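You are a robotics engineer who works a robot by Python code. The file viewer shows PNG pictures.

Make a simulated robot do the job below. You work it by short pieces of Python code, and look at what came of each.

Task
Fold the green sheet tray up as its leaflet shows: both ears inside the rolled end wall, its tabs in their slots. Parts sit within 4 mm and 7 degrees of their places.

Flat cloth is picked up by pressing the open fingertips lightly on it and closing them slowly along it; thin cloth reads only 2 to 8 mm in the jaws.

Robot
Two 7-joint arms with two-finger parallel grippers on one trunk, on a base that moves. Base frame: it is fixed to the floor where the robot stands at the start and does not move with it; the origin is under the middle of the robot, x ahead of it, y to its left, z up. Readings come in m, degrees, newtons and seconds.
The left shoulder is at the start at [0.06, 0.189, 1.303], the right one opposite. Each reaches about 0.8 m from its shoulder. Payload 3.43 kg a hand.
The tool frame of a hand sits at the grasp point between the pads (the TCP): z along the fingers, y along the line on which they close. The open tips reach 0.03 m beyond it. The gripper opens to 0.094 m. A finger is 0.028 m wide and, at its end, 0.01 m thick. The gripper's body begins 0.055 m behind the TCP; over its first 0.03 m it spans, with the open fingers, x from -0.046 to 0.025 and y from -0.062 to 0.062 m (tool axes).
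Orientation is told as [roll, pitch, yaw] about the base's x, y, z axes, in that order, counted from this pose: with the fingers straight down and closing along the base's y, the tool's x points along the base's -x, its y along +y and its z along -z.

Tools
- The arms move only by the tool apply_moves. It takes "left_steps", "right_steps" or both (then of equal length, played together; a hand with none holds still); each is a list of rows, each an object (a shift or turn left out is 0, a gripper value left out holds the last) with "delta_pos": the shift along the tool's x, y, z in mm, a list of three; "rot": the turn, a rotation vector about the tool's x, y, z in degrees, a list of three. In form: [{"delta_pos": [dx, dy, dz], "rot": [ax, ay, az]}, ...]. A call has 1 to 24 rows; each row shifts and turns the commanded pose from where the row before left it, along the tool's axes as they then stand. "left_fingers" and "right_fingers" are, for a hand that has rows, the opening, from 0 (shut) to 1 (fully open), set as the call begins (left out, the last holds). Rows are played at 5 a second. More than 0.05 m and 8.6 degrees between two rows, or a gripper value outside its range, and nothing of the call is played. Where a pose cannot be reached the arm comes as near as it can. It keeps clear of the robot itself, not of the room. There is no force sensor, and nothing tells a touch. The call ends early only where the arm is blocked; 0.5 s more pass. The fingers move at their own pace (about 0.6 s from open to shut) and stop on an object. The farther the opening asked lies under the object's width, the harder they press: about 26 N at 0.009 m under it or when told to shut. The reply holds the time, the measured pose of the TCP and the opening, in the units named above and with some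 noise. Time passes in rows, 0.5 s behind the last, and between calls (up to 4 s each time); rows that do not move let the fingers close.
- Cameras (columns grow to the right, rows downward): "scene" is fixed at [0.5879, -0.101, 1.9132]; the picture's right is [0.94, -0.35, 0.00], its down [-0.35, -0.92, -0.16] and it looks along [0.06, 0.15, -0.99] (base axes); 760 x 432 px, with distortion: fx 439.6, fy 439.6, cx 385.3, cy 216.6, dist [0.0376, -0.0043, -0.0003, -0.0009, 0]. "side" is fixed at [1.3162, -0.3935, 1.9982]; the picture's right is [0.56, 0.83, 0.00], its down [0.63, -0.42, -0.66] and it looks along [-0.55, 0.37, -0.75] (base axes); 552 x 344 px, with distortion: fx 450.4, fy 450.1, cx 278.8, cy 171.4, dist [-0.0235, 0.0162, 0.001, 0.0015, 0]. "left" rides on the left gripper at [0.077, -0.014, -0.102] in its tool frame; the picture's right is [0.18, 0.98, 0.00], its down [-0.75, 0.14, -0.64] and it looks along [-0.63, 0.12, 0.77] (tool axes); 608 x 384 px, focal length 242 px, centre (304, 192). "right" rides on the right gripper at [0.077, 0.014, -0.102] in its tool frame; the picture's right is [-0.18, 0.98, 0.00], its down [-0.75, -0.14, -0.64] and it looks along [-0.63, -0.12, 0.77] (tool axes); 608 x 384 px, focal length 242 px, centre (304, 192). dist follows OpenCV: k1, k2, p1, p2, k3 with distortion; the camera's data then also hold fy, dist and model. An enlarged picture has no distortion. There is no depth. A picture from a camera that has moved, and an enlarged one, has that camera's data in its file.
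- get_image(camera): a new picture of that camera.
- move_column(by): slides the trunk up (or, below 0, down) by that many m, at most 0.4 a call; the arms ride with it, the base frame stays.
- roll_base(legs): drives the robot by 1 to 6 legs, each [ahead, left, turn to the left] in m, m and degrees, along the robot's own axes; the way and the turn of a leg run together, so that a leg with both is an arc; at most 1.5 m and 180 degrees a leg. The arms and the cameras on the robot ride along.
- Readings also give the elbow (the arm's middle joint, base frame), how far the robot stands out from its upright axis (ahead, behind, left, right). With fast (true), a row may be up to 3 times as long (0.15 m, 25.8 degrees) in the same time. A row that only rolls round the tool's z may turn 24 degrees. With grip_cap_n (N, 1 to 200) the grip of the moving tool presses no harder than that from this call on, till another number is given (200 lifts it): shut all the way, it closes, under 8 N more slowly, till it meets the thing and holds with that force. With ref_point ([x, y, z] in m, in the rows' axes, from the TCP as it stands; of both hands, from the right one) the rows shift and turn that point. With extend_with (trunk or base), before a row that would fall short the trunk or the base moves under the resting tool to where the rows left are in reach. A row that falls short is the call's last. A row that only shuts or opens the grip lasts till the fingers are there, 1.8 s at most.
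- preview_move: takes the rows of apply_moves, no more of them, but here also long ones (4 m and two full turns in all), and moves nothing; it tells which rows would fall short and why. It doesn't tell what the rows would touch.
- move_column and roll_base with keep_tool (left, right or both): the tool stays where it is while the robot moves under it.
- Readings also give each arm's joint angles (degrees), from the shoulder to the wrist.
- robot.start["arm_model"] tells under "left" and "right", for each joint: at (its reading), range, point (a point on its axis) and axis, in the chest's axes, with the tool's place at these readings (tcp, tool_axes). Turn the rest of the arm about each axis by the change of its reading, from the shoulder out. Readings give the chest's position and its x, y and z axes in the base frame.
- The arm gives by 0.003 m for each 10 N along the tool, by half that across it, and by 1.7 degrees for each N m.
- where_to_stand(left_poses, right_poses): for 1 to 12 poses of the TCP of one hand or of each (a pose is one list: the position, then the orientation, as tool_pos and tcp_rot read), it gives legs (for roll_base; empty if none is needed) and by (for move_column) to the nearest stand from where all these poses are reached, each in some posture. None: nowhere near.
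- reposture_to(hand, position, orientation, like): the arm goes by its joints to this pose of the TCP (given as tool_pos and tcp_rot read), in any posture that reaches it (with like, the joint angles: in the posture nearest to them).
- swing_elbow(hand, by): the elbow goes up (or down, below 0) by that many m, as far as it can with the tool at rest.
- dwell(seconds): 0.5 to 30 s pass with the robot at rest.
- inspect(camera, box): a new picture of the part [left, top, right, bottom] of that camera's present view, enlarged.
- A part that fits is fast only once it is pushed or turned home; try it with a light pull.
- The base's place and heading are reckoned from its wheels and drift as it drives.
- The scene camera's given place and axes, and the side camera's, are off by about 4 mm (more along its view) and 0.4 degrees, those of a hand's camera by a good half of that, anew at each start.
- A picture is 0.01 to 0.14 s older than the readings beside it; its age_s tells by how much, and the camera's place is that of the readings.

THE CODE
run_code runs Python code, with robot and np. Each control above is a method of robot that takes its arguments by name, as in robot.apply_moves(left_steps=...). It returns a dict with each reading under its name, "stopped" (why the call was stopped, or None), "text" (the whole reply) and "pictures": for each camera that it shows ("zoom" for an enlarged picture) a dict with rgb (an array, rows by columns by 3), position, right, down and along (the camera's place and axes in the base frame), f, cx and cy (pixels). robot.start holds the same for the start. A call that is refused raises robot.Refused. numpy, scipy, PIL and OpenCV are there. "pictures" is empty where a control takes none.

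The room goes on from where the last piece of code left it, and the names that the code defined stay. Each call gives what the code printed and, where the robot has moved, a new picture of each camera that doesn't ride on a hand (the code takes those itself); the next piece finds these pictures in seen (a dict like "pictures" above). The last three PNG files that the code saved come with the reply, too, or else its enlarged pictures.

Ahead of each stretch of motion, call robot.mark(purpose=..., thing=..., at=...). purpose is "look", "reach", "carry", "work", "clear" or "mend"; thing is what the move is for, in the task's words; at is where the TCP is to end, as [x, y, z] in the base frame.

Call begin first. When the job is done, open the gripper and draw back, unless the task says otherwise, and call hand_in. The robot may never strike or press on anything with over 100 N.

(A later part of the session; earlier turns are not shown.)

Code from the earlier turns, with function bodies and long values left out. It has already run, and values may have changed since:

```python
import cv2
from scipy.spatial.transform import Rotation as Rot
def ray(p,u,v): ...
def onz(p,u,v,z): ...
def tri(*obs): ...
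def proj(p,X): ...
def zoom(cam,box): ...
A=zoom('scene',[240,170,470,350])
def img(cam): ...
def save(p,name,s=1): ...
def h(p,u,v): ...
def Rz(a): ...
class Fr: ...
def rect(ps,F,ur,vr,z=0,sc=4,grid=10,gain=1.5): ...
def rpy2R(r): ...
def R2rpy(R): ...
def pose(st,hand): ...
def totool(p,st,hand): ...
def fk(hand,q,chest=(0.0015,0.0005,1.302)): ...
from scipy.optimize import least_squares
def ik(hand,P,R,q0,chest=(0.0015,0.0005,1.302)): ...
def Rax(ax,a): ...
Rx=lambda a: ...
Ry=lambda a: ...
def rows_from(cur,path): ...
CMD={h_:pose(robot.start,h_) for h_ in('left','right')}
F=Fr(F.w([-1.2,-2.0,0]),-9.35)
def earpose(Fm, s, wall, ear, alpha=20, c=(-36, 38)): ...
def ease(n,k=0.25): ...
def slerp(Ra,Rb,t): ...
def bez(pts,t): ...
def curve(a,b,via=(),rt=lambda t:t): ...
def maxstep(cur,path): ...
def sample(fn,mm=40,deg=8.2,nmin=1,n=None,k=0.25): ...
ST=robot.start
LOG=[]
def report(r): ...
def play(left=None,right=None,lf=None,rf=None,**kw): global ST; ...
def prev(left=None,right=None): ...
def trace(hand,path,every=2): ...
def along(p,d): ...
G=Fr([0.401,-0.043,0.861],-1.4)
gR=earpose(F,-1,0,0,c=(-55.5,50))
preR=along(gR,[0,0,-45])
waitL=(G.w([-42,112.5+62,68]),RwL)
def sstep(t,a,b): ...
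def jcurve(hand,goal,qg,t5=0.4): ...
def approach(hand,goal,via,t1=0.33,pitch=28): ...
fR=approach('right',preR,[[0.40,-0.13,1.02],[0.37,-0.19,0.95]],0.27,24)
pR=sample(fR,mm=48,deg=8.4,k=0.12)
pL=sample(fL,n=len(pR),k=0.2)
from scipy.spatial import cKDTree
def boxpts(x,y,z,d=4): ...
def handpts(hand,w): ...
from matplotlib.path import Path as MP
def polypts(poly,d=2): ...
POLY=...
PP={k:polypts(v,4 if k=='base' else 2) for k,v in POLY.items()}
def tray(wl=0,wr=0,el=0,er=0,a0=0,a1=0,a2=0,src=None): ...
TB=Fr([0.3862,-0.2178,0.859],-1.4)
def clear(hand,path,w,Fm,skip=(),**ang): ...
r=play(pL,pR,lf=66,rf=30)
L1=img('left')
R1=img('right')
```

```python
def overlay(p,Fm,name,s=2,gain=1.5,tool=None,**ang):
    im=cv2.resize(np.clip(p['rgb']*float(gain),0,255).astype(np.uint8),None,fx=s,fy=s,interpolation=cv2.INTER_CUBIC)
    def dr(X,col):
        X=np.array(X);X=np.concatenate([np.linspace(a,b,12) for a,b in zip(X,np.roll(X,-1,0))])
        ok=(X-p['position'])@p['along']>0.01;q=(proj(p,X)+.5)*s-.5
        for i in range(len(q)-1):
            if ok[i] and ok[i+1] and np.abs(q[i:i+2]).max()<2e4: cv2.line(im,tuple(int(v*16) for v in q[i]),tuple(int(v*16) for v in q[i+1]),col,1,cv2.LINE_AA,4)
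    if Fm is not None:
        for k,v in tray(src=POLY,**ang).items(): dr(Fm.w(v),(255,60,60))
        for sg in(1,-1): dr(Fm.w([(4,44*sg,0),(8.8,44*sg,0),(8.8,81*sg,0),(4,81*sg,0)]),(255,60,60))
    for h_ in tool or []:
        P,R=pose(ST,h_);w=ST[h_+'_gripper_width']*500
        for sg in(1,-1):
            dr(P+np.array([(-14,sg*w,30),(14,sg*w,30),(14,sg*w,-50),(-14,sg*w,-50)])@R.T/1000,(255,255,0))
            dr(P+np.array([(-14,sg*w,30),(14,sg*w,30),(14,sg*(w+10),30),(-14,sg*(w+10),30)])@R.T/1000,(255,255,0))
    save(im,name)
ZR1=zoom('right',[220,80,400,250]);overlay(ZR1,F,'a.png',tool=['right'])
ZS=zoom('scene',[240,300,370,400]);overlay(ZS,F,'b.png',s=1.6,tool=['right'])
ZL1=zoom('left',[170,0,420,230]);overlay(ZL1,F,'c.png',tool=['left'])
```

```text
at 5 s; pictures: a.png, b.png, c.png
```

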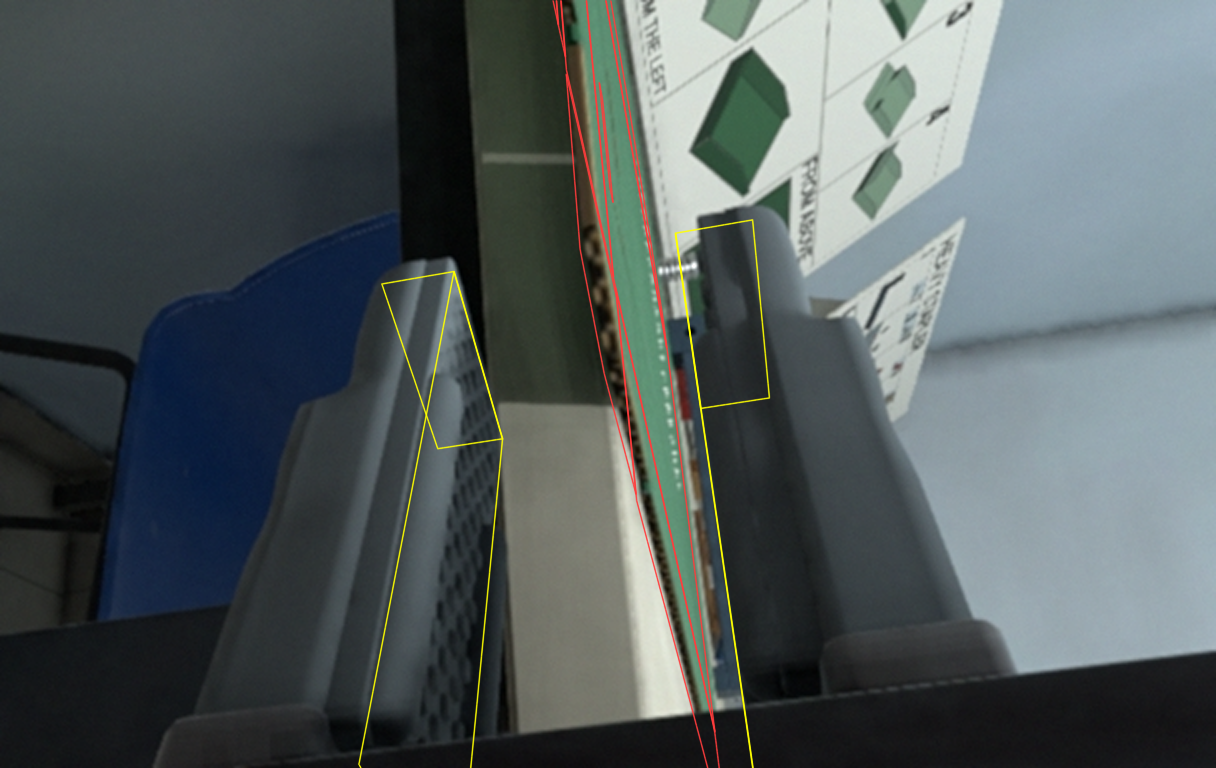

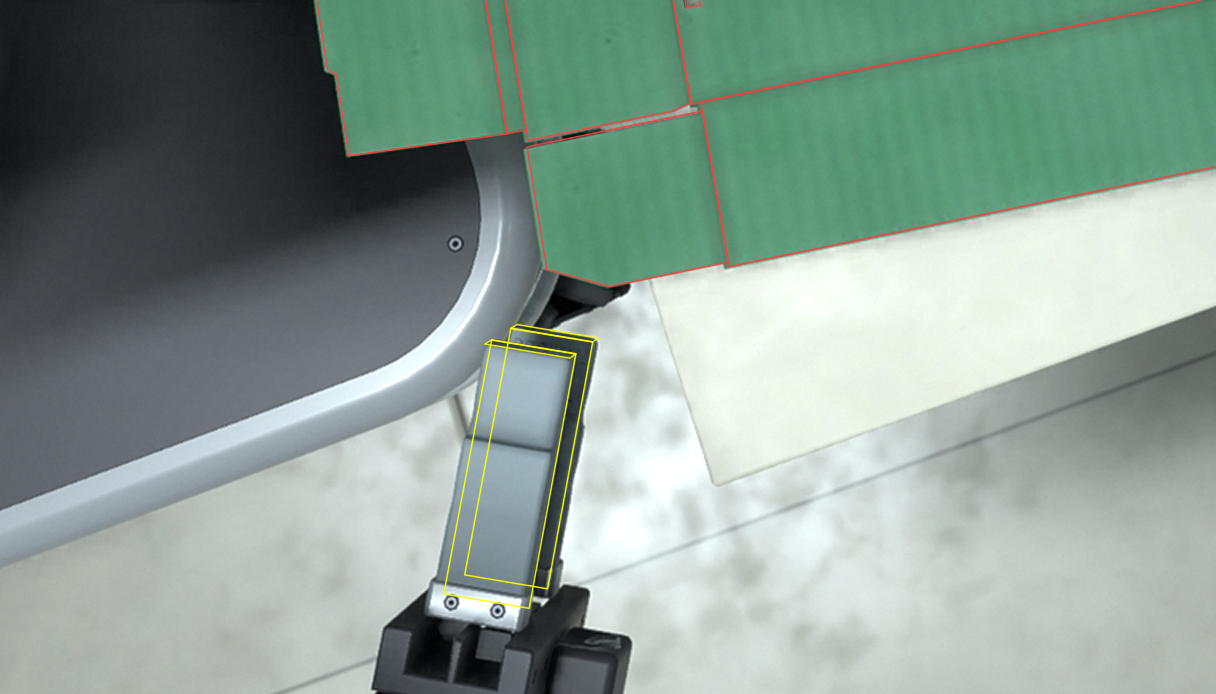

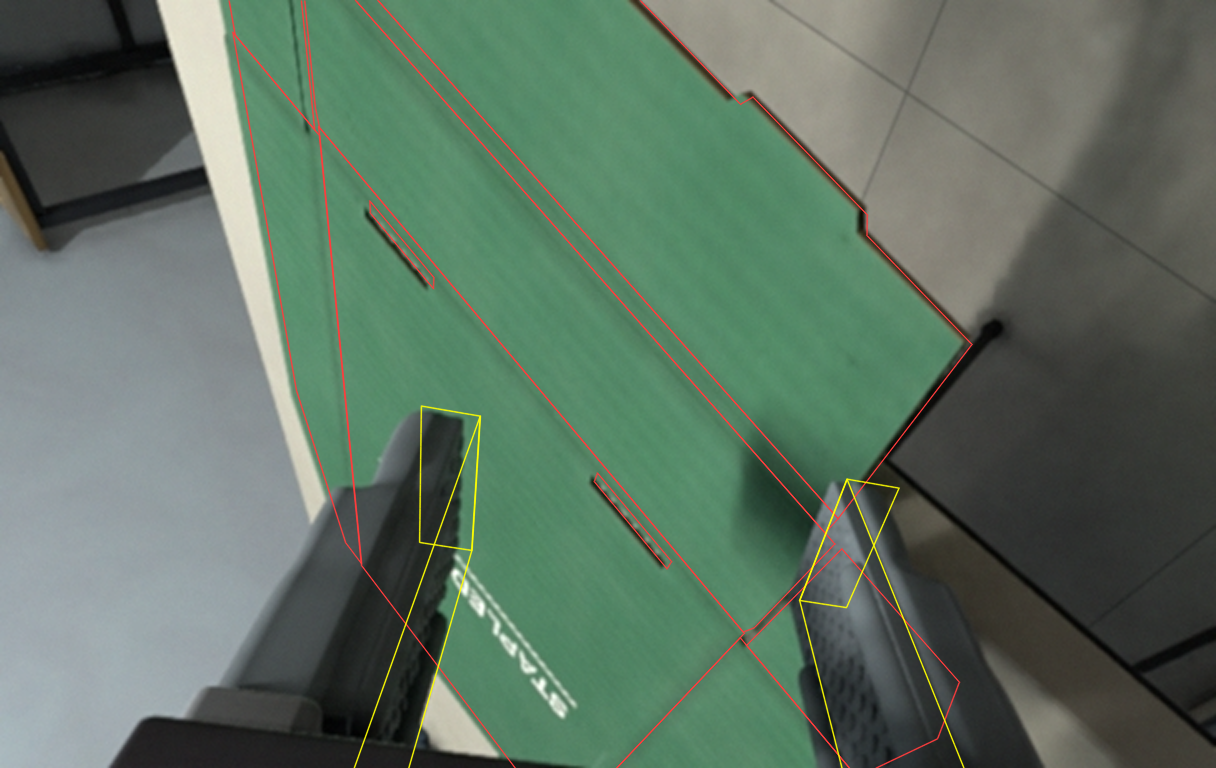

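```python
def sync(h_,k=1.0):
    P,R=pose(ST,h_);c=CMD[h_];CMD[h_]=(c[0]+k*(P-c[0]),slerp(c[1],R,k))
sync('right');sync('left')
cR=(-53.5,49)
gR=earpose(F,-1,0,0,c=cR);gR=(gR[0]+[0,0,0.0003],gR[1])
robot.mark(purpose='reach',thing='right ear of the green sheet tray',at=[float(x) for x in gR[0]])
r=play(right=sample(curve(CMD['right'],gR),n=4,k=0.4),rf=22)
r=play(right=[gR],rf=0)
ZS=zoom('scene',[240,290,370,390]);overlay(ZS,F,'b.png',s=1.6,tool=['right'])
ZR1=zoom('right',[220,80,400,250]);overlay(ZR1,F,'a.png',tool=['right'])
```

```text
left [0.3628 0.1328 0.9294] [-46.6, -14.2, 13.1] err mm [0.2 0.4 0.2] deg [-0.  0.  0.] w 0.0663 q [18.8, 61.3, 32.1, 104.2, -68.4, -52.8, 48.6]
right [ 0.3554 -0.1409  0.8614] [90.2, 0.1, -29.3] err mm [-1.2  1.   1. ] deg [ 0.2 -0.   0. ] w 0.0216 q [33.9, 105.0, 24.3, 62.3, -94.6, -89.2, 78.5]
t 5.9 chest [0.0027, -0.0001, 1.302] stopped None
left [0.3628 0.1327 0.9294] [-46.6, -14.2, 13.1] err mm [0.2 0.3 0.2] deg [-0.  0.  0.] w 0.0663 q [18.8, 61.3, 32.1, 104.2, -68.4, -52.8, 48.6]
right [ 0.355  -0.1417  0.8628] [90.2, 0.1, -29.3] err mm [-1.6  0.2  2.4] deg [ 0.2 -0.   0. ] w 0.0058 q [34.1, 105.0, 24.3, 62.3, -94.7, -89.1, 78.5]
t 6.4 chest [0.0026, -0.0003, 1.302] stopped None
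at 6 s; pictures: scene, side, b.png, a.png
```

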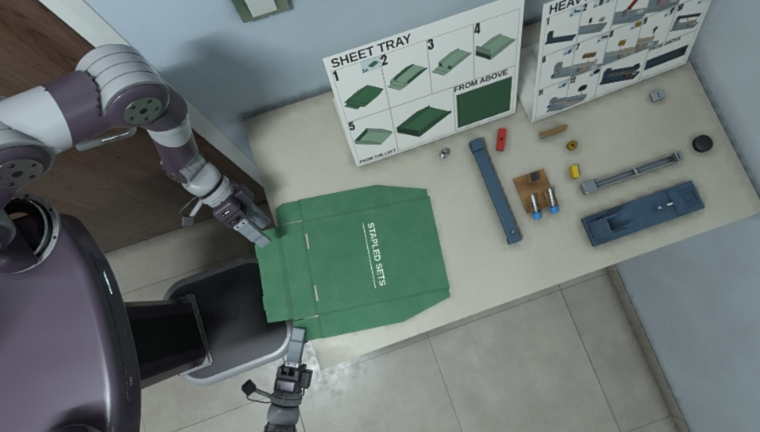

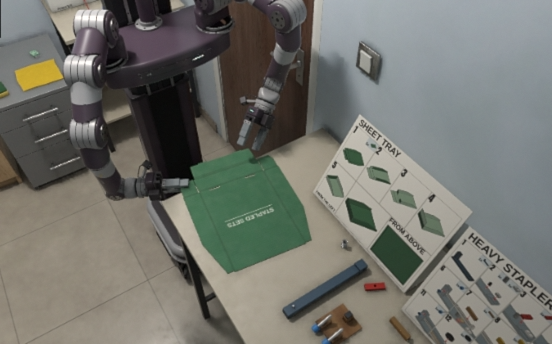

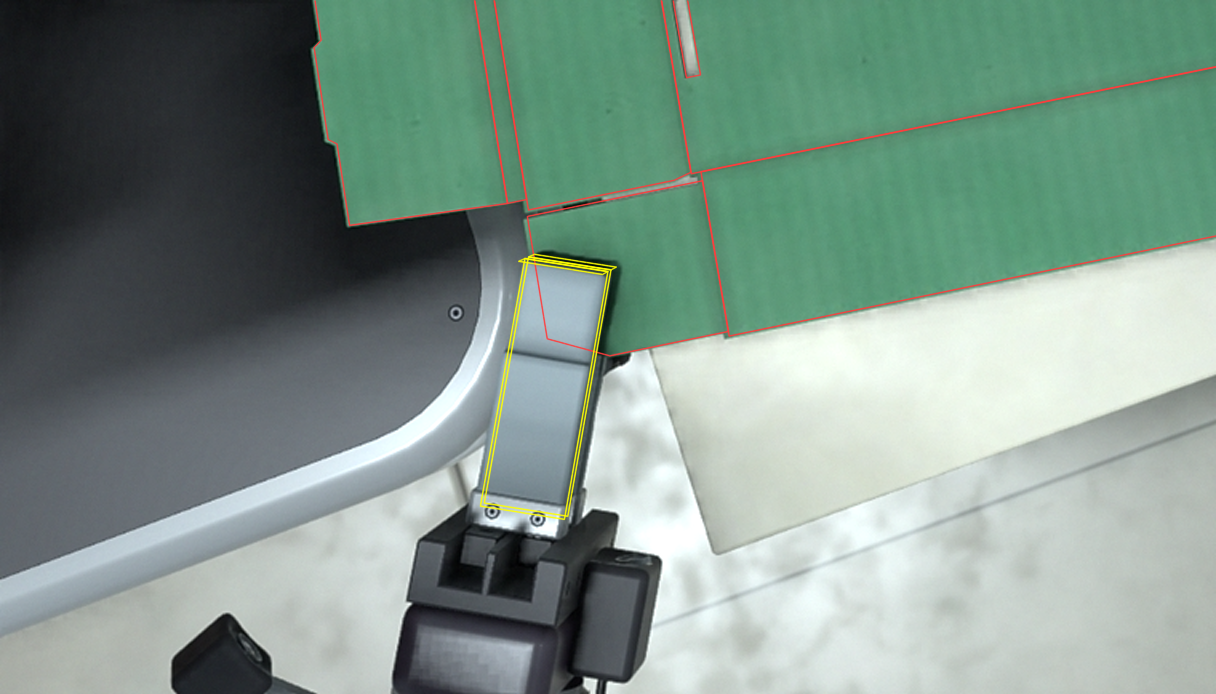

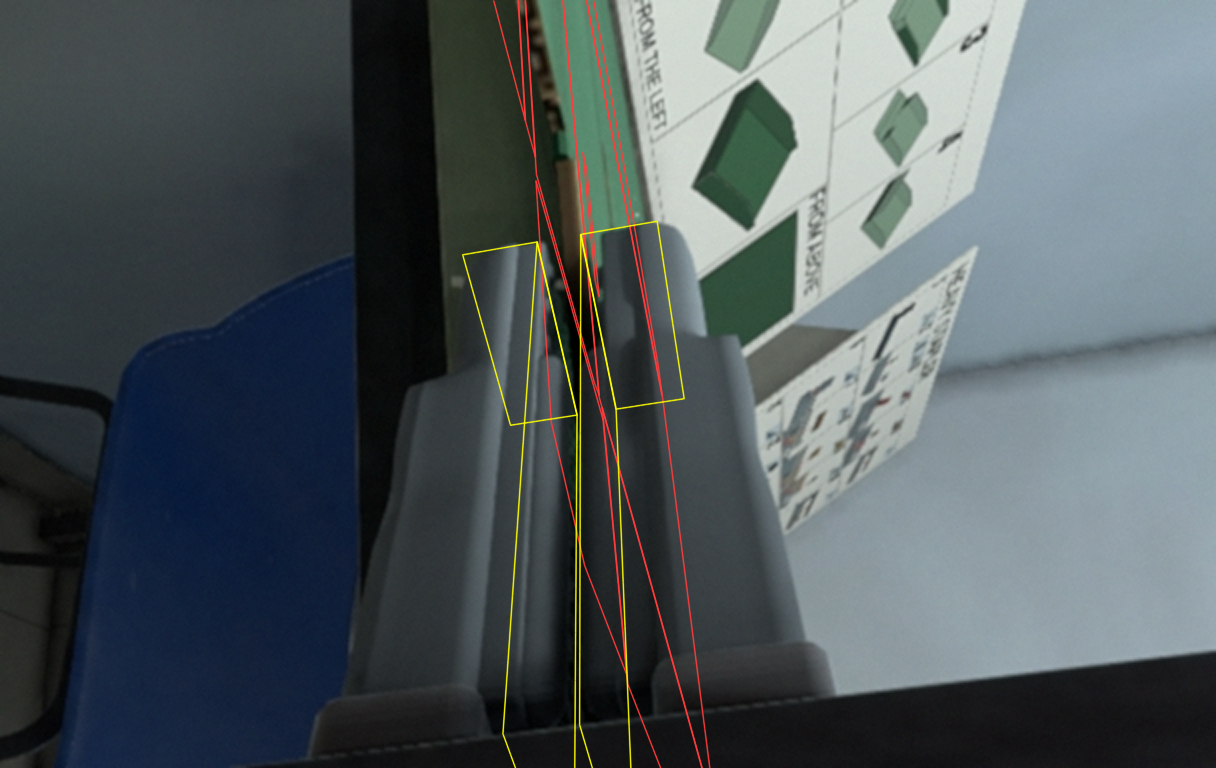

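```python
CAMT={'right':totool(R1,LOG[0],'right'),'left':totool(L1,LOG[0],'left')}
for h_ in CAMT: print(h_,{k:CAMT[h_][k] for k in('position','right','down','along')})
def now(h_,n=4):
    Ps=[];Rs=[]
    for i in range(n):
        p=img(h_);c=CAMT[h_]
        R=np.stack([p['right'],p['down'],p['along']],1)@np.linalg.inv(np.stack([c['right'],c['down'],c['along']],1))
        R=Rot.from_matrix(R).as_matrix();Ps.append(p['position']-R@c['position']);Rs.append(R)
    return np.mean(Ps,0),Rot.from_matrix(Rs).mean().as_matrix(),np.std(Ps,0)*1000
P,R,sd=now('right');print(P,R2rpy(R),sd,(P-CMD['right'][0])*1000)
ZR1=zoom('right',[255,105,345,175]);save(np.clip(ZR1['rgb']*2.,0,255).astype(np.uint8),'a.png',2)
print(LOG[-1]['text'])
```

```text
right {'position': array([ 0.0784,  0.0148, -0.1019]), 'right': array([-0.1853,  0.9827,  0.0013]), 'down': array([-0.7562, -0.1418, -0.6388]), 'along': array([-0.6276, -0.1194,  0.7693])}
left {'position': array([ 0.0772, -0.0168, -0.1018]), 'right': array([0.1818, 0.9833, 0.0013]), 'down': array([-0.755 ,  0.1406, -0.6406]), 'along': array([-0.63  ,  0.1156,  0.768 ])}
[ 0.3568 -0.1426  0.863 ] [ 90.1965  -0.014  -29.5991] [0. 0. 0.] [ 0.2655 -0.7383  2.5874]
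time: 6.4
left_tool_pos: [0.3628, 0.1327, 0.9294]
left_tcp_rot: [-46.6, -14.2, 13.1]
left_gripper_width: 0.0663
left_joint angles: [18.8, 61.3, 32.1, 104.2, -68.4, -52.8, 48.6]
left_elbow: [0.3391, 0.2827, 1.335]
right_tool_pos: [0.355, -0.1417, 0.8628]
right_tcp_rot: [90.2, 0.1, -29.3]
right_gripper_width: 0.0058
right_joint angles: [34.1, 105.0, 24.3, 62.3, -94.7, -89.1, 78.5]
right_elbow: [0.2725, -0.3296, 1.1363]
right joints allow a turn about the tool's z of: [90.0, -270.0]
trunk travel left (down, up): [-0.875, 0.115]
robot x, y, heading: [0.0018, 0.0012, 0.2]
stands out: [0.411, 0.23, 0.343, 0.4]
chest position: [0.0026, -0.0003, 1.302]
chest axes: [[1.0, 0.0, -0.0016], [0.0, 1.0, 0.0002], [0.0016, -0.0002, 1.0]]
at 6 s; pictures: a.png
```

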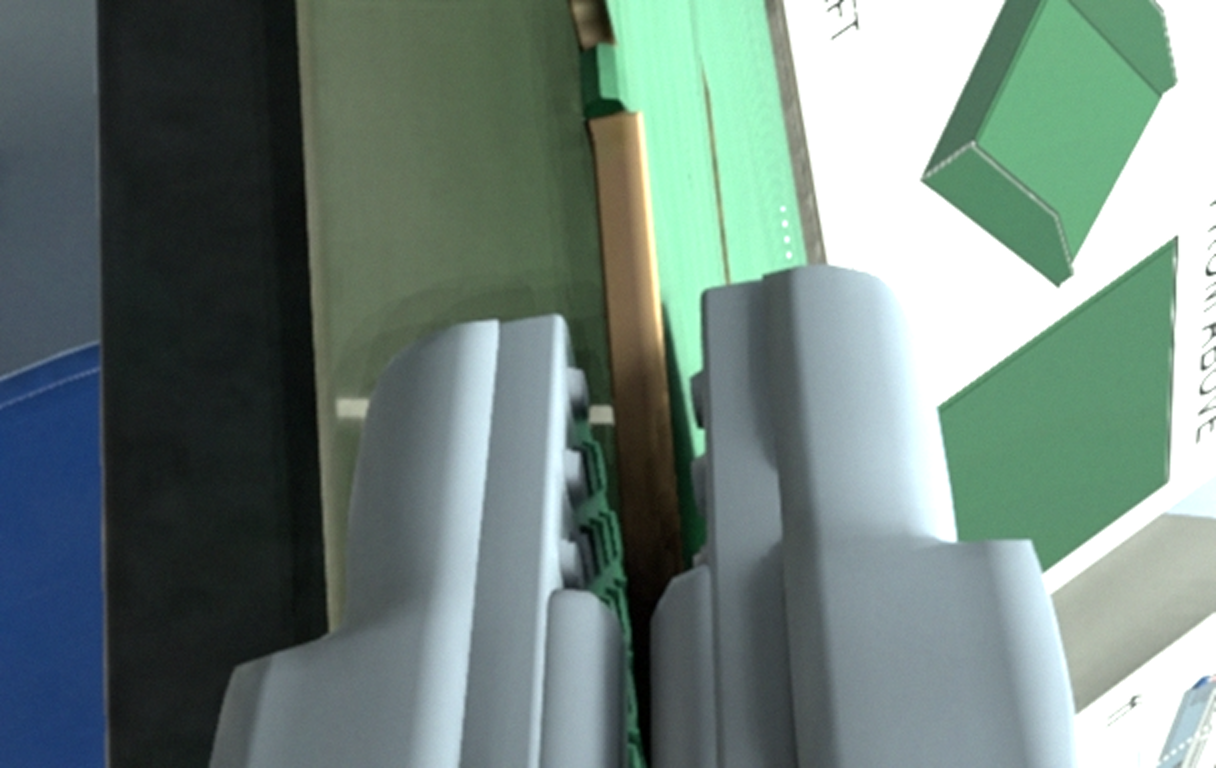

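```python
for r in [robot.start]+LOG:
    for h_ in('left','right'):
        P,R,_=fk(h_,r[h_+'_joint angles'],(0,0,0));C=np.array(r['chest axes']).T;P=C@P+r['chest position'];R=C@R
        print(h_,P,np.round(R2rpy(R),1),np.round((np.array(r[h_+'_tool_pos'])-P)*1000,1))
for h_,sy in(('right',1),('left',-1)):
    CAMT[h_]['position']=np.array([0.077,0.014*sy,-0.102])
    print(h_,now(h_,1)[0],CMD[h_][0])
```

```text
left [0.3326 0.1087 1.1841] [-0.  0. -0.] [ 0.7  0.5 -0.2]
right [ 0.3289 -0.1184  1.1566] [ 0.  -0.1 -0. ] [ 1.5 -0.1 -0.6]
left [0.3625 0.1308 0.9298] [-46.6 -14.3  13.1] [ 0.1  1.6 -0.6]
right [ 0.3303 -0.1828  0.861 ] [ 89.9  -0.1 -29.6] [ 1.  -0.5 -0.8]
left [0.3627 0.131  0.9297] [-46.7 -14.2  13.1] [ 0.1  1.8 -0.3]
right [ 0.3552 -0.1405  0.8623] [ 90.1   0.1 -29.2] [ 0.2 -0.4 -0.9]
left [0.3626 0.1309 0.9298] [-46.7 -14.3  13.1] [ 0.2  1.8 -0.4]
right [ 0.3549 -0.1415  0.8621] [ 90.1   0.1 -29.3] [ 0.1 -0.2  0.7]
right [ 0.3557 -0.1418  0.8638] [ 0.3566 -0.1419  0.8604]
left [0.3627 0.1304 0.9311] [0.3626 0.1324 0.9292]
at 6 s; pictures: none, as the robot has not moved
```

```python
OFF={'right':np.array([0.7,-0.3,-0.1])/1000,'left':np.array([0.3,0.7,0])/1000}
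def meas(h_,r=None):
    r=r or ST;P,R,_=fk(h_,r[h_+'_joint angles'],(0,0,0));C=np.array(r['chest axes']).T
    R=Rot.from_matrix(C@R).as_matrix();return C@P+r['chest position']+OFF[h_],R
pose0=pose
def pose(st,hand): return meas(hand,st)
sync('right',0.7);sync('left',0.7)
m=meas('right');rel=(F.l(m[0]),F.R.T@m[1]);print(rel[0])
def dragfn(t):
    Fm=Fr(F.o+(G.o-F.o)*t,F.yaw+(G.yaw-F.yaw)*t);return Fm.w(rel[0]*[1,1,1-t]+[0,0,-0.2*t]),Fm.R@rel[1]
pth=sample(dragfn,n=6,k=0.35);print(maxstep(CMD['right'],pth))
robot.mark(purpose='carry',thing='green sheet tray',at=[float(x) for x in pth[-1][0]])
r=play(right=pth)
ZS=zoom('scene',[225,185,455,385]);overlay(ZS,G,'a.png',s=1.7,tool=['right'])
ZS=zoom('scene',[235,300,365,400]);overlay(ZS,G,'b.png',s=1.6,tool=['right'])
```

```text
[ -54.4586 -161.5841    0.9597]
(np.float64(14.089541142373246), np.float64(1.7734738522705744))
left [0.3627 0.1317 0.9299] [-46.6, -14.1, 13.1] err mm [-0.1 -0.1  0.2] deg [-0. -0.  0.] w 0.0663 q [18.8, 61.3, 32.1, 104.2, -68.4, -52.8, 48.6]
right [ 0.3428 -0.2028  0.8612] [90.3, -0.2, -21.1] err mm [0.2 0.4 0.4] deg [ 0.1 -0.6  0.3] w 0.0018 q [44.6, 108.5, 17.4, 54.5, -113.5, -90.2, 89.2]
t 7.9 chest [0.0023, -0.0002, 1.302] stopped None
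at 8 s; pictures: scene, side, a.png, b.png
```

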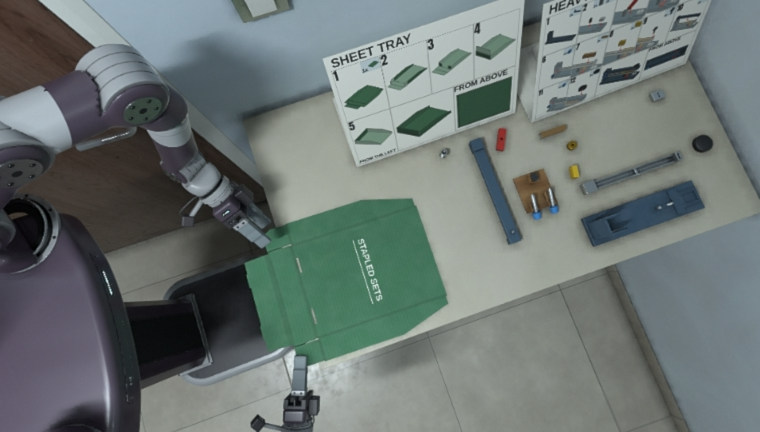

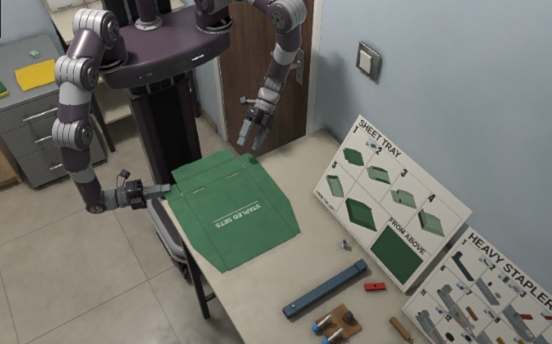

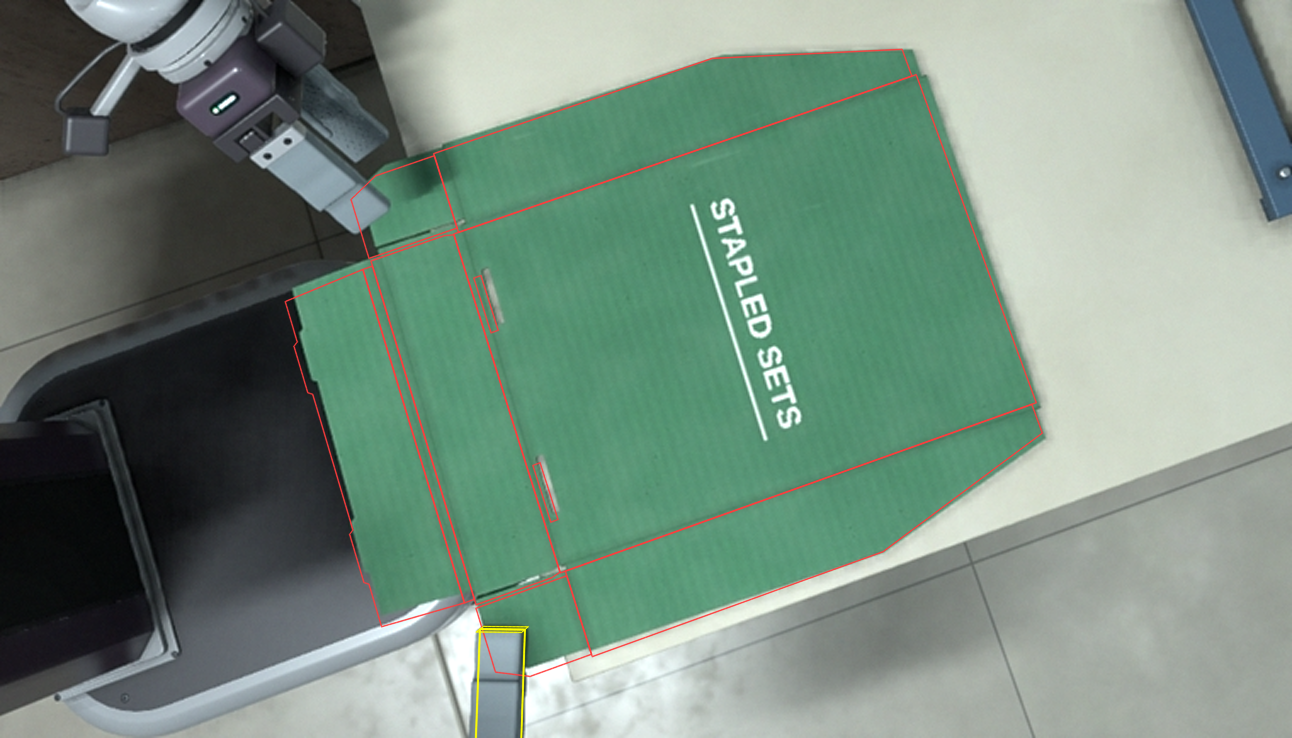

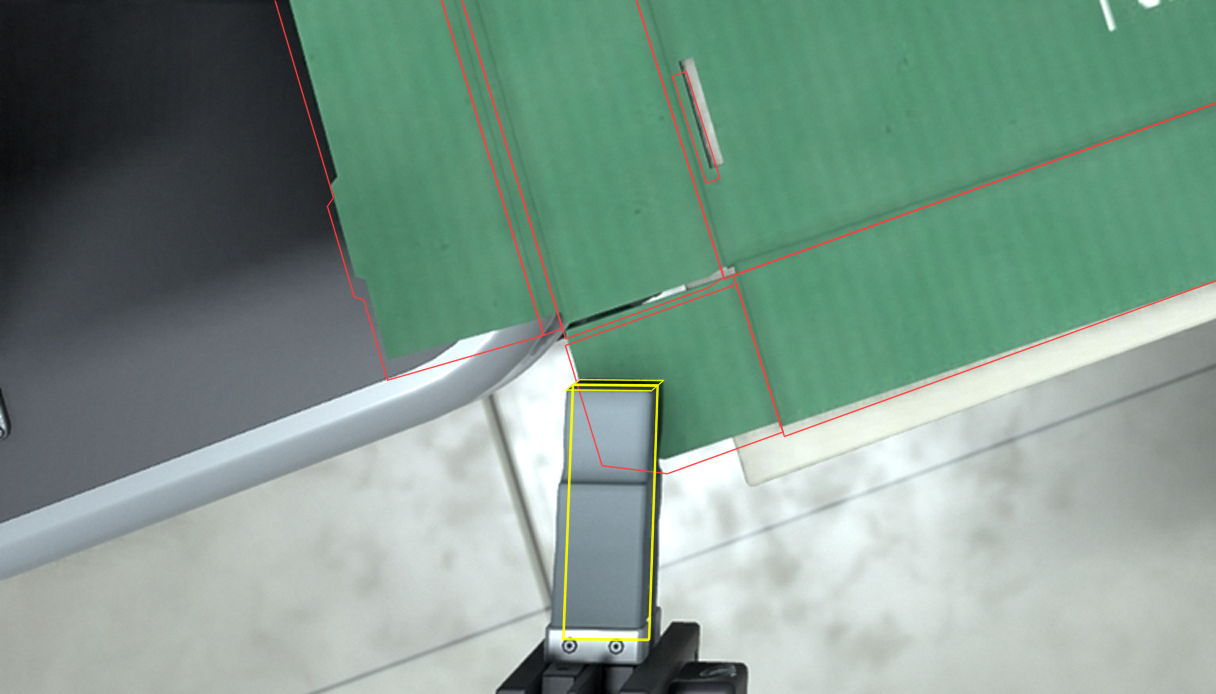

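```python
from scipy.ndimage import map_coordinates,gaussian_filter
def green(p):
    a=p['rgb'].astype(float);return gaussian_filter((a[...,1]-a[...,0])/(a.sum(2)+20),0.8)
def edgefit(ps,Fm,segs,it=4,rng=10):
    # segs: list of (a,b) in the tray frame, mm ; fits x,y,yaw to the green outline
    x=np.zeros(3)
    for k in range(it):
        Fk=Fr(Fm.o+[x[0]/1000,x[1]/1000,0],Fm.yaw+x[2]);obs=[]
        for p in ps:
            g=green(p);H,W=g.shape
            for a,b in segs:
                a=np.array(a,float);b=np.array(b,float)
                for t in np.linspace(.08,.92,max(4,int(np.linalg.norm(b-a)/6))):
                    X=a+(b-a)*t;q,q2=proj(p,Fk.w([X,X+(b-a)*0.01]));d=(q2-q)/np.linalg.norm(q2-q);n=np.array([-d[1],d[0]])
                    if not(rng<q[0]<W-rng and rng<q[1]<H-rng): continue
                    s=np.arange(-rng,rng,.25);v=map_coordinates(g,(q[:,None]+n[:,None]*s)[::-1],order=1);gr=np.abs(np.gradient(v));i=gr.argmax()
                    if gr[i]>0.005: obs.append((p,X,q+n*s[i],n))
        def f(y):
            Fy=Fr(Fm.o+[y[0]/1000,y[1]/1000,0],Fm.yaw+y[2]);return [(proj(p,Fy.w(X))[0]-q)@n for p,X,q,n in obs]
        s=least_squares(f,x,loss='soft_l1',diff_step=None,x_scale=[1,1,.3]);x=s.x
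    print('fit',x,len(obs),np.median(np.abs(s.fun)))
    return Fr(Fm.o+[x[0]/1000,x[1]/1000,0],Fm.yaw+x[2])
z=-0.9
segFar=[((318,-112,z),(318,112,z))]
segFlap=[((-115,-44,z),(-115,44,z)),((-62,110,z),(-115,106.7,z)),((-62,-110,z),(-115,-106.7,z))]
segW={s:[((10,s*167,z),(195,s*167,z)),((195,s*167,z),(315,s*131.5,z))] for s in(1,-1)}
ZS=zoom('scene',[225,185,455,385])
G1=edgefit([ZS],G,segFar+segFlap+segW[1]+segW[-1]);print(G1.o,G1.yaw)
F0=edgefit([A],F,segFar+segFlap+segW[1]+segW[-1])
m=meas('right');print(G1.l(m[0]),R2rpy(G1.R.T@m[1]))
overlay(ZS,G1,'a.png',s=1.7,tool=['right'])
ZR1=zoom('right',[255,105,345,175]);save(np.clip(ZR1['rgb']*2.,0,255).astype(np.uint8),'b.png',1.5)
```

```text
fit [ 3.7452  4.2753 -1.4118] 167 0.2507699043847072
[ 0.4047 -0.0387  0.861 ] -2.8117527935328606
fit [-1.0584  0.4102 -0.1253] 167 0.2553113859186491
[ -53.7806 -166.9178    0.2298] [ 90.3636  -0.4107 -18.2897]
at 8 s; pictures: a.png, b.png
```

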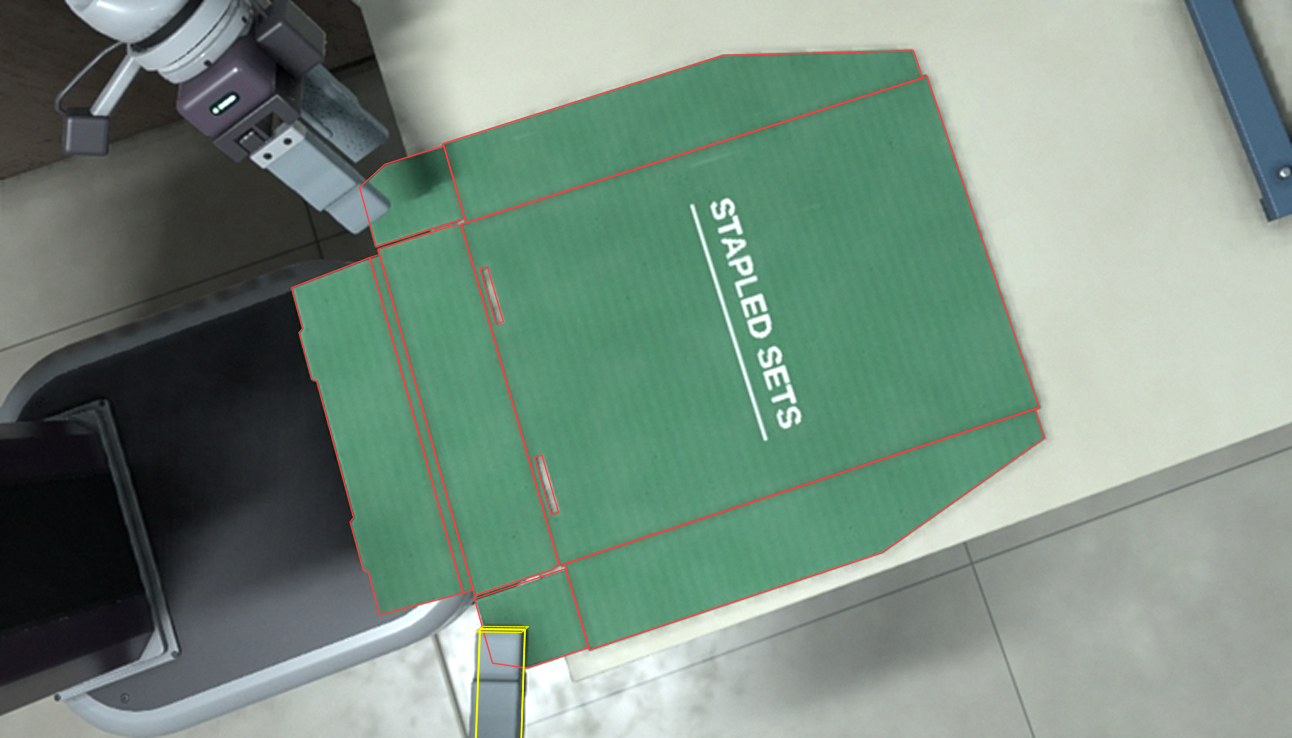

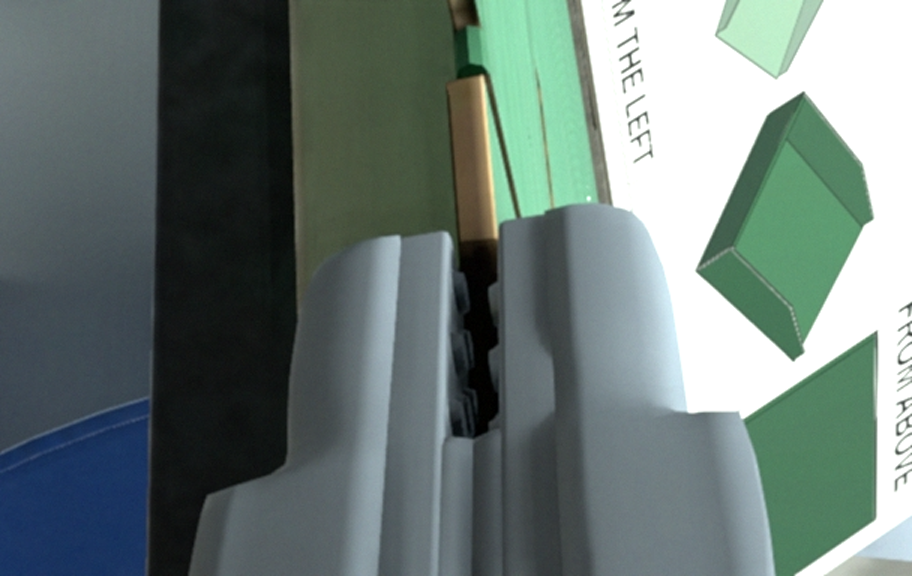

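```python
sync('right',0.7)
m=meas('right');relR=(G1.l(m[0]),G1.R.T@m[1]);print(relR[0])
G2=Fr([0.398,-0.044,0.861],-1.4)
def blend(Fa,Fb,t): return Fr(Fa.o+(Fb.o-Fa.o)*t,Fa.yaw+(Fb.yaw-Fa.yaw)*t)
def wallpose(Fm,s,rel,a,z=0.2,lift=0.0):
    c=np.array([0,s*112.5,z]);M=Rx(s*a);return Fm.w(c+M@(rel[0]-c)+[0,0,lift]),Fm.R@M@rel[1]
fn=lambda t:wallpose(blend(G1,G2,sstep(t,0,0.45)),-1,relR,112*t,lift=0.3*t)
pth=sample(fn,deg=7.5,k=0.15);print(len(pth));trace('right',pth,3);prev(right=pth)
clear('right',pth[-1:],2,G2,skip=['earR'],wr=112)
```

```text
[ -53.7806 -166.9178    0.2298]
17
right 0 [  45.  107.   16.   59. -113.  -87.   87.] 0.0 0.0 tcp [ 0.343 -0.203  0.864] wr [ 0.269 -0.394  0.871] el [ 0.251 -0.376  1.143]
right 3 [  42.   89.   16.   86. -106.  -65.   70.] 0.0 0.0 tcp [ 0.342 -0.201  0.882] wr [ 0.271 -0.379  0.956] el [ 0.285 -0.392  1.228]
right 6 [ 34.  76.  16. 108. -80. -49.  46.] 0.0 0.0 tcp [ 0.341 -0.193  0.9  ] wr [ 0.273 -0.331  1.036] el [ 0.32  -0.362  1.303]
right 9 [ 16.  67.  16. 122. -38. -46.  20.] 0.0 0.0 tcp [ 0.341 -0.176  0.912] wr [ 0.275 -0.252  1.09 ] el [ 0.357 -0.276  1.349]
right 12 [ -8.  64.  15. 127.   3. -44.   7.] 0.0 0.0 tcp [ 0.341 -0.156  0.916] wr [ 0.277 -0.158  1.11 ] el [ 0.363 -0.146  1.369]
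right 15 [-28.  66.  14. 120.  45. -37. -15.] 0.0 0.0 tcp [ 0.342 -0.137  0.913] wr [ 0.279 -0.072  1.097] el [ 0.331 -0.044  1.363]
right 16 [-30.  66.  14. 119.  52. -36. -19.] 0.0 0.0 tcp [ 0.342 -0.135  0.912] wr [ 0.279 -0.061  1.093] el [ 0.326 -0.034  1.36 ]
every row is in reach
right {'f+/outer': (17.4, 0), 'f+/strip': (17.2, 0), 'f+/flap': (17.8, 0), 'f-/outer': (21.8, 0), 'f-/strip': (21.7, 0), 'f-/flap': (22.1, 0)}
at 8 s; pictures: scene, side
```

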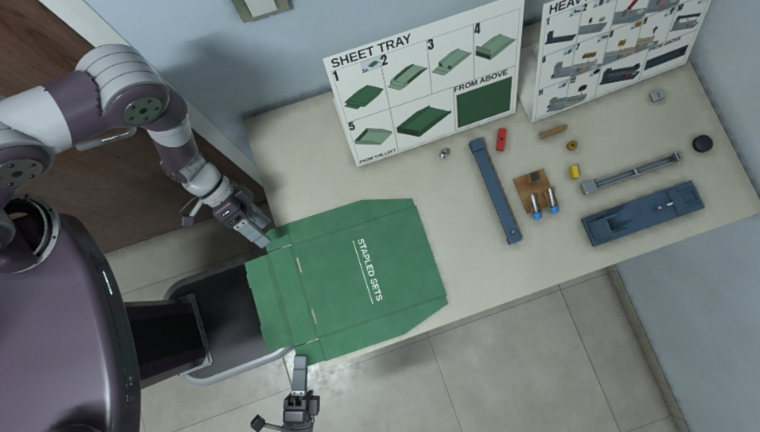

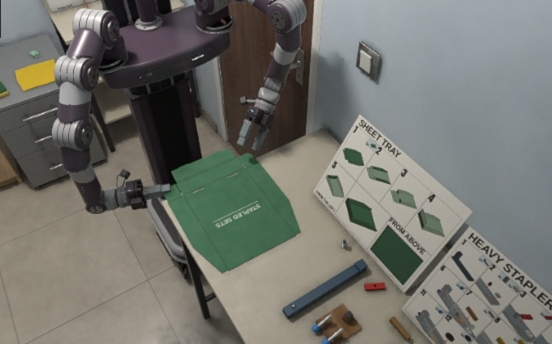

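```python
robot.mark(purpose='work',thing='right side wall of the green sheet tray',at=[float(x) for x in pth[-1][0]])
r=play(right=pth)
ZS=zoom('scene',[215,185,465,385]);overlay(ZS,G2,'a.png',s=1.6,tool=['right'],wr=112)
ZD=zoom('side',[150,130,320,290]);overlay(ZD,G2,'b.png',s=2,wr=112)
L2=img('left');overlay(L2,G2,'c.png',s=2,gain=1.2,wr=112)
```

```text
left [0.3631 0.1325 0.9305] [-46.7, -14.2, 13.1] err mm [0.3 0.6 0.8] deg [-0.1 -0.   0. ] w 0.0663 q [18.8, 61.3, 32.1, 104.2, -68.4, -52.8, 48.6]
right [ 0.3432 -0.1342  0.9125] [-22.3, -16.6, 5.8] err mm [1.2 0.5 0.6] deg [0.5 0.1 0.1] w 0.002 q [-29.9, 48.3, 44.6, 99.2, 59.0, -32.0, -28.8]
t 12.5 chest [0.0028, 0.0009, 1.3028] stopped None
at 13 s; pictures: scene, side, a.png, b.png, c.png
```

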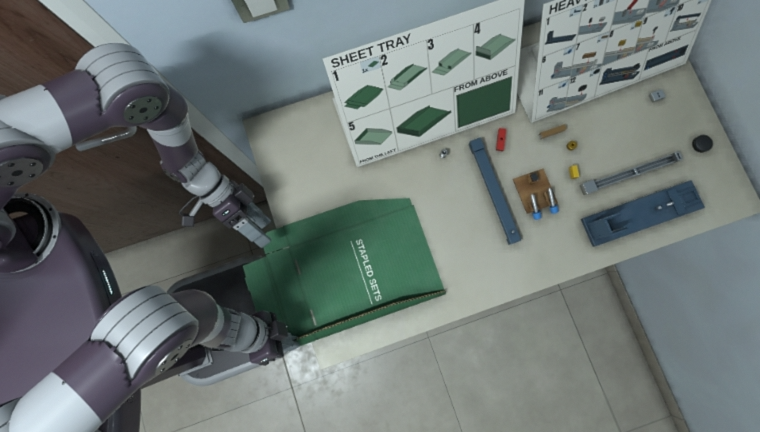

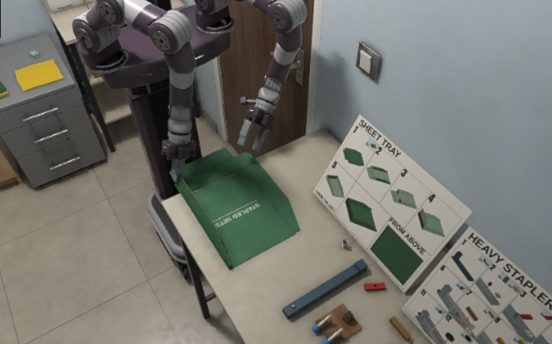

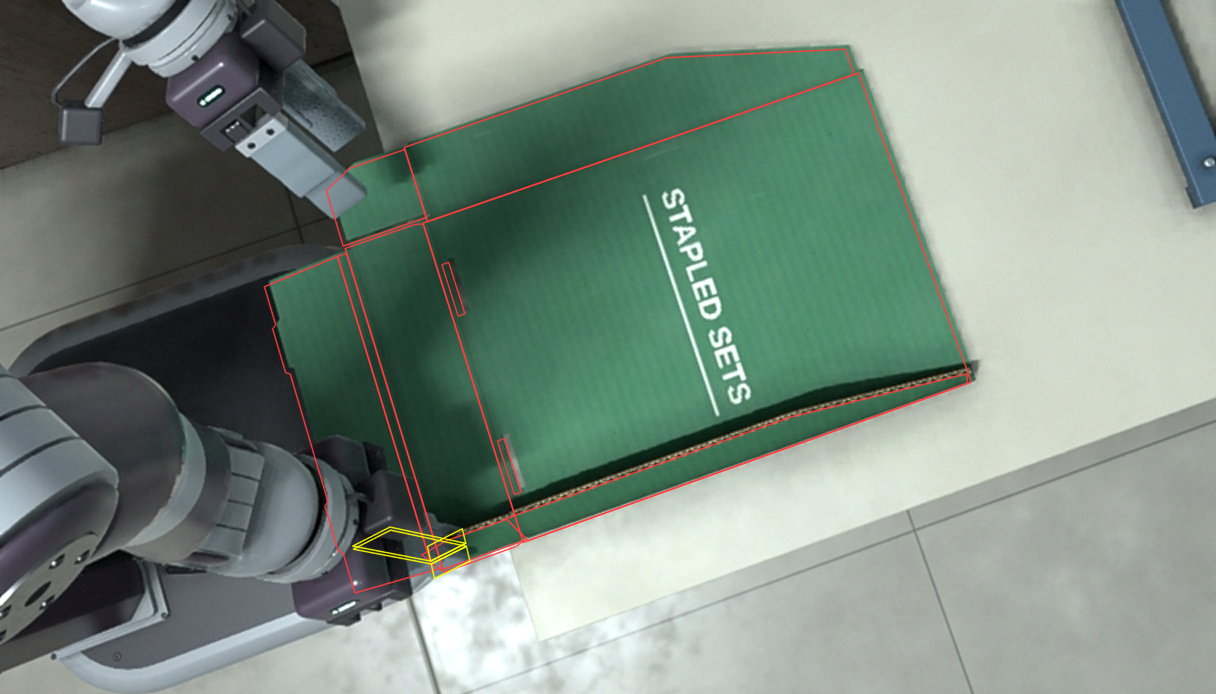

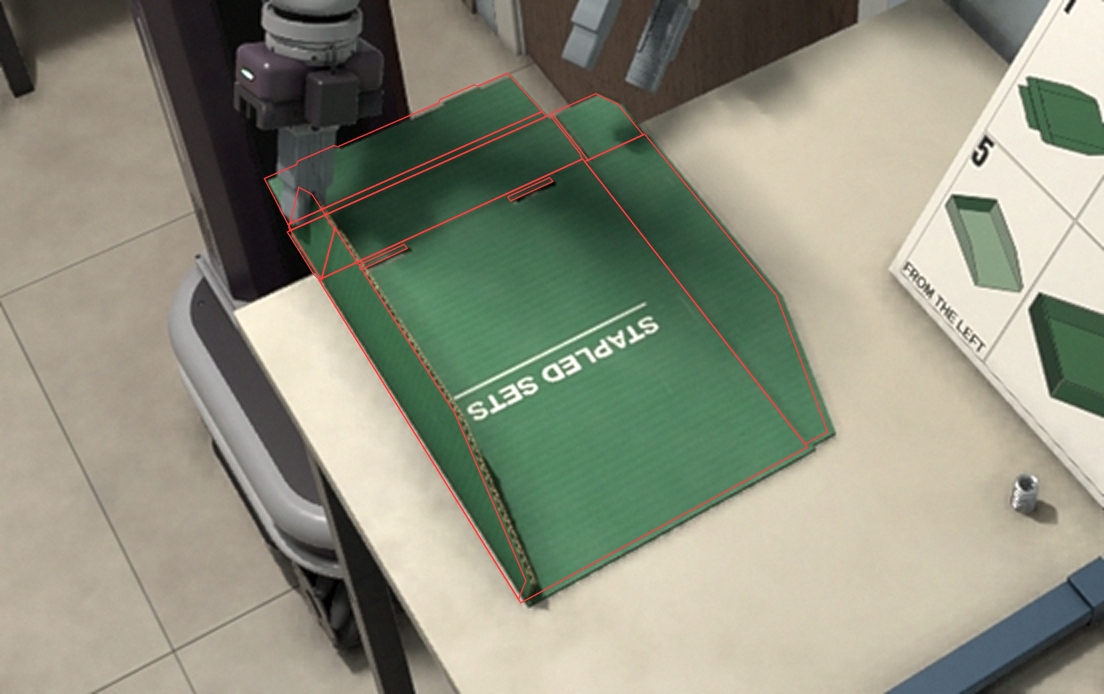

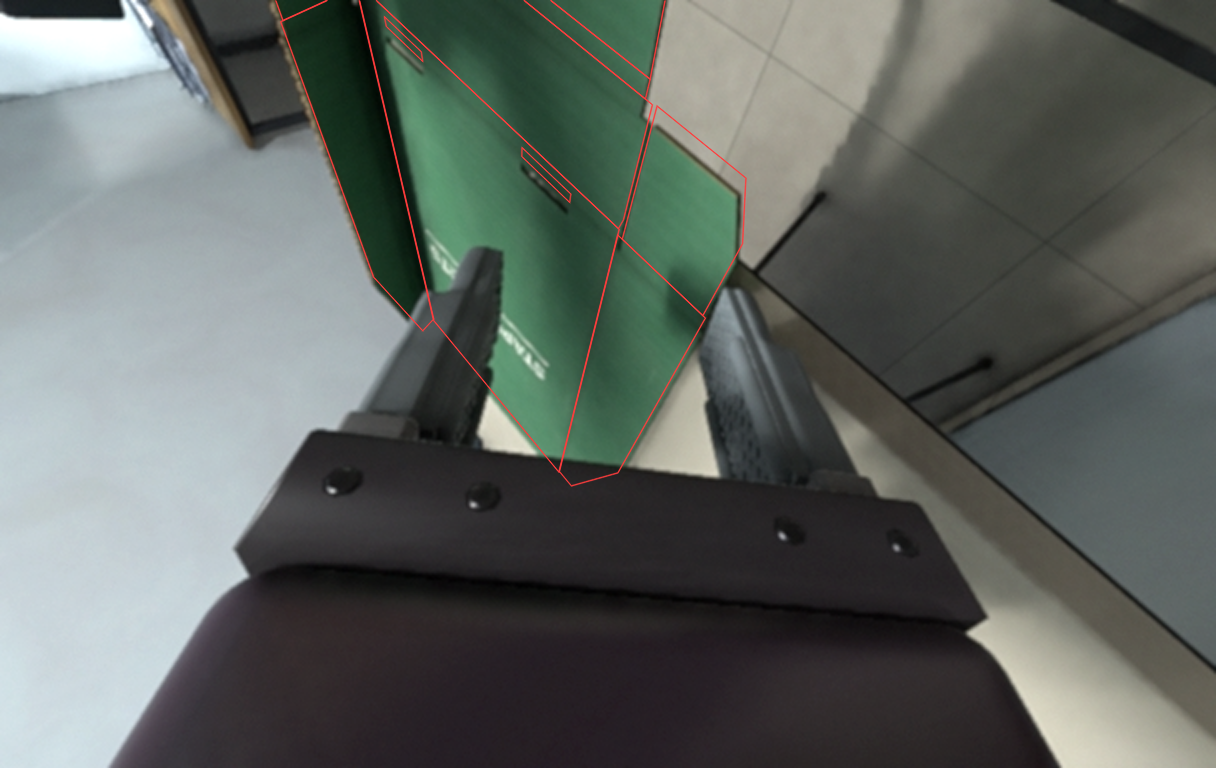

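```python
fn=lambda t:wallpose(G2,-1,relR,112-22*t,lift=0.3)
pth=sample(fn,n=4,k=0.3)
robot.mark(purpose='work',thing='right side wall of the green sheet tray',at=[float(x) for x in pth[-1][0]])
r=play(right=pth,rf=34)
ZS=zoom('scene',[215,185,465,385]);overlay(ZS,G2,'a.png',s=1.6,tool=['right'],wr=90)
ZD=zoom('side',[150,130,320,290]);overlay(ZD,G2,'b.png',s=2,wr=90)
R2=img('right');overlay(R2,G2,'c.png',s=2,gain=1.2,wr=90)
```

```text
left [0.3624 0.132  0.931 ] [-46.7, -14.2, 13.1] err mm [-0.4  0.2  1.4] deg [-0. -0.  0.] w 0.0663 q [18.8, 61.3, 32.1, 104.2, -68.4, -52.8, 48.6]
right [ 0.3422 -0.1552  0.9167] [-0.1, -17.8, -0.9] err mm [ 0.7 -0.1  0.7] deg [-0.2  0.3 -0.1] w 0.0338 q [-9.1, 34.1, 62.1, 95.9, 6.2, -30.0, 4.2]
t 13.8 chest [0.0021, 0.0003, 1.3033] stopped None
at 14 s; pictures: scene, side, a.png, b.png, c.png
```

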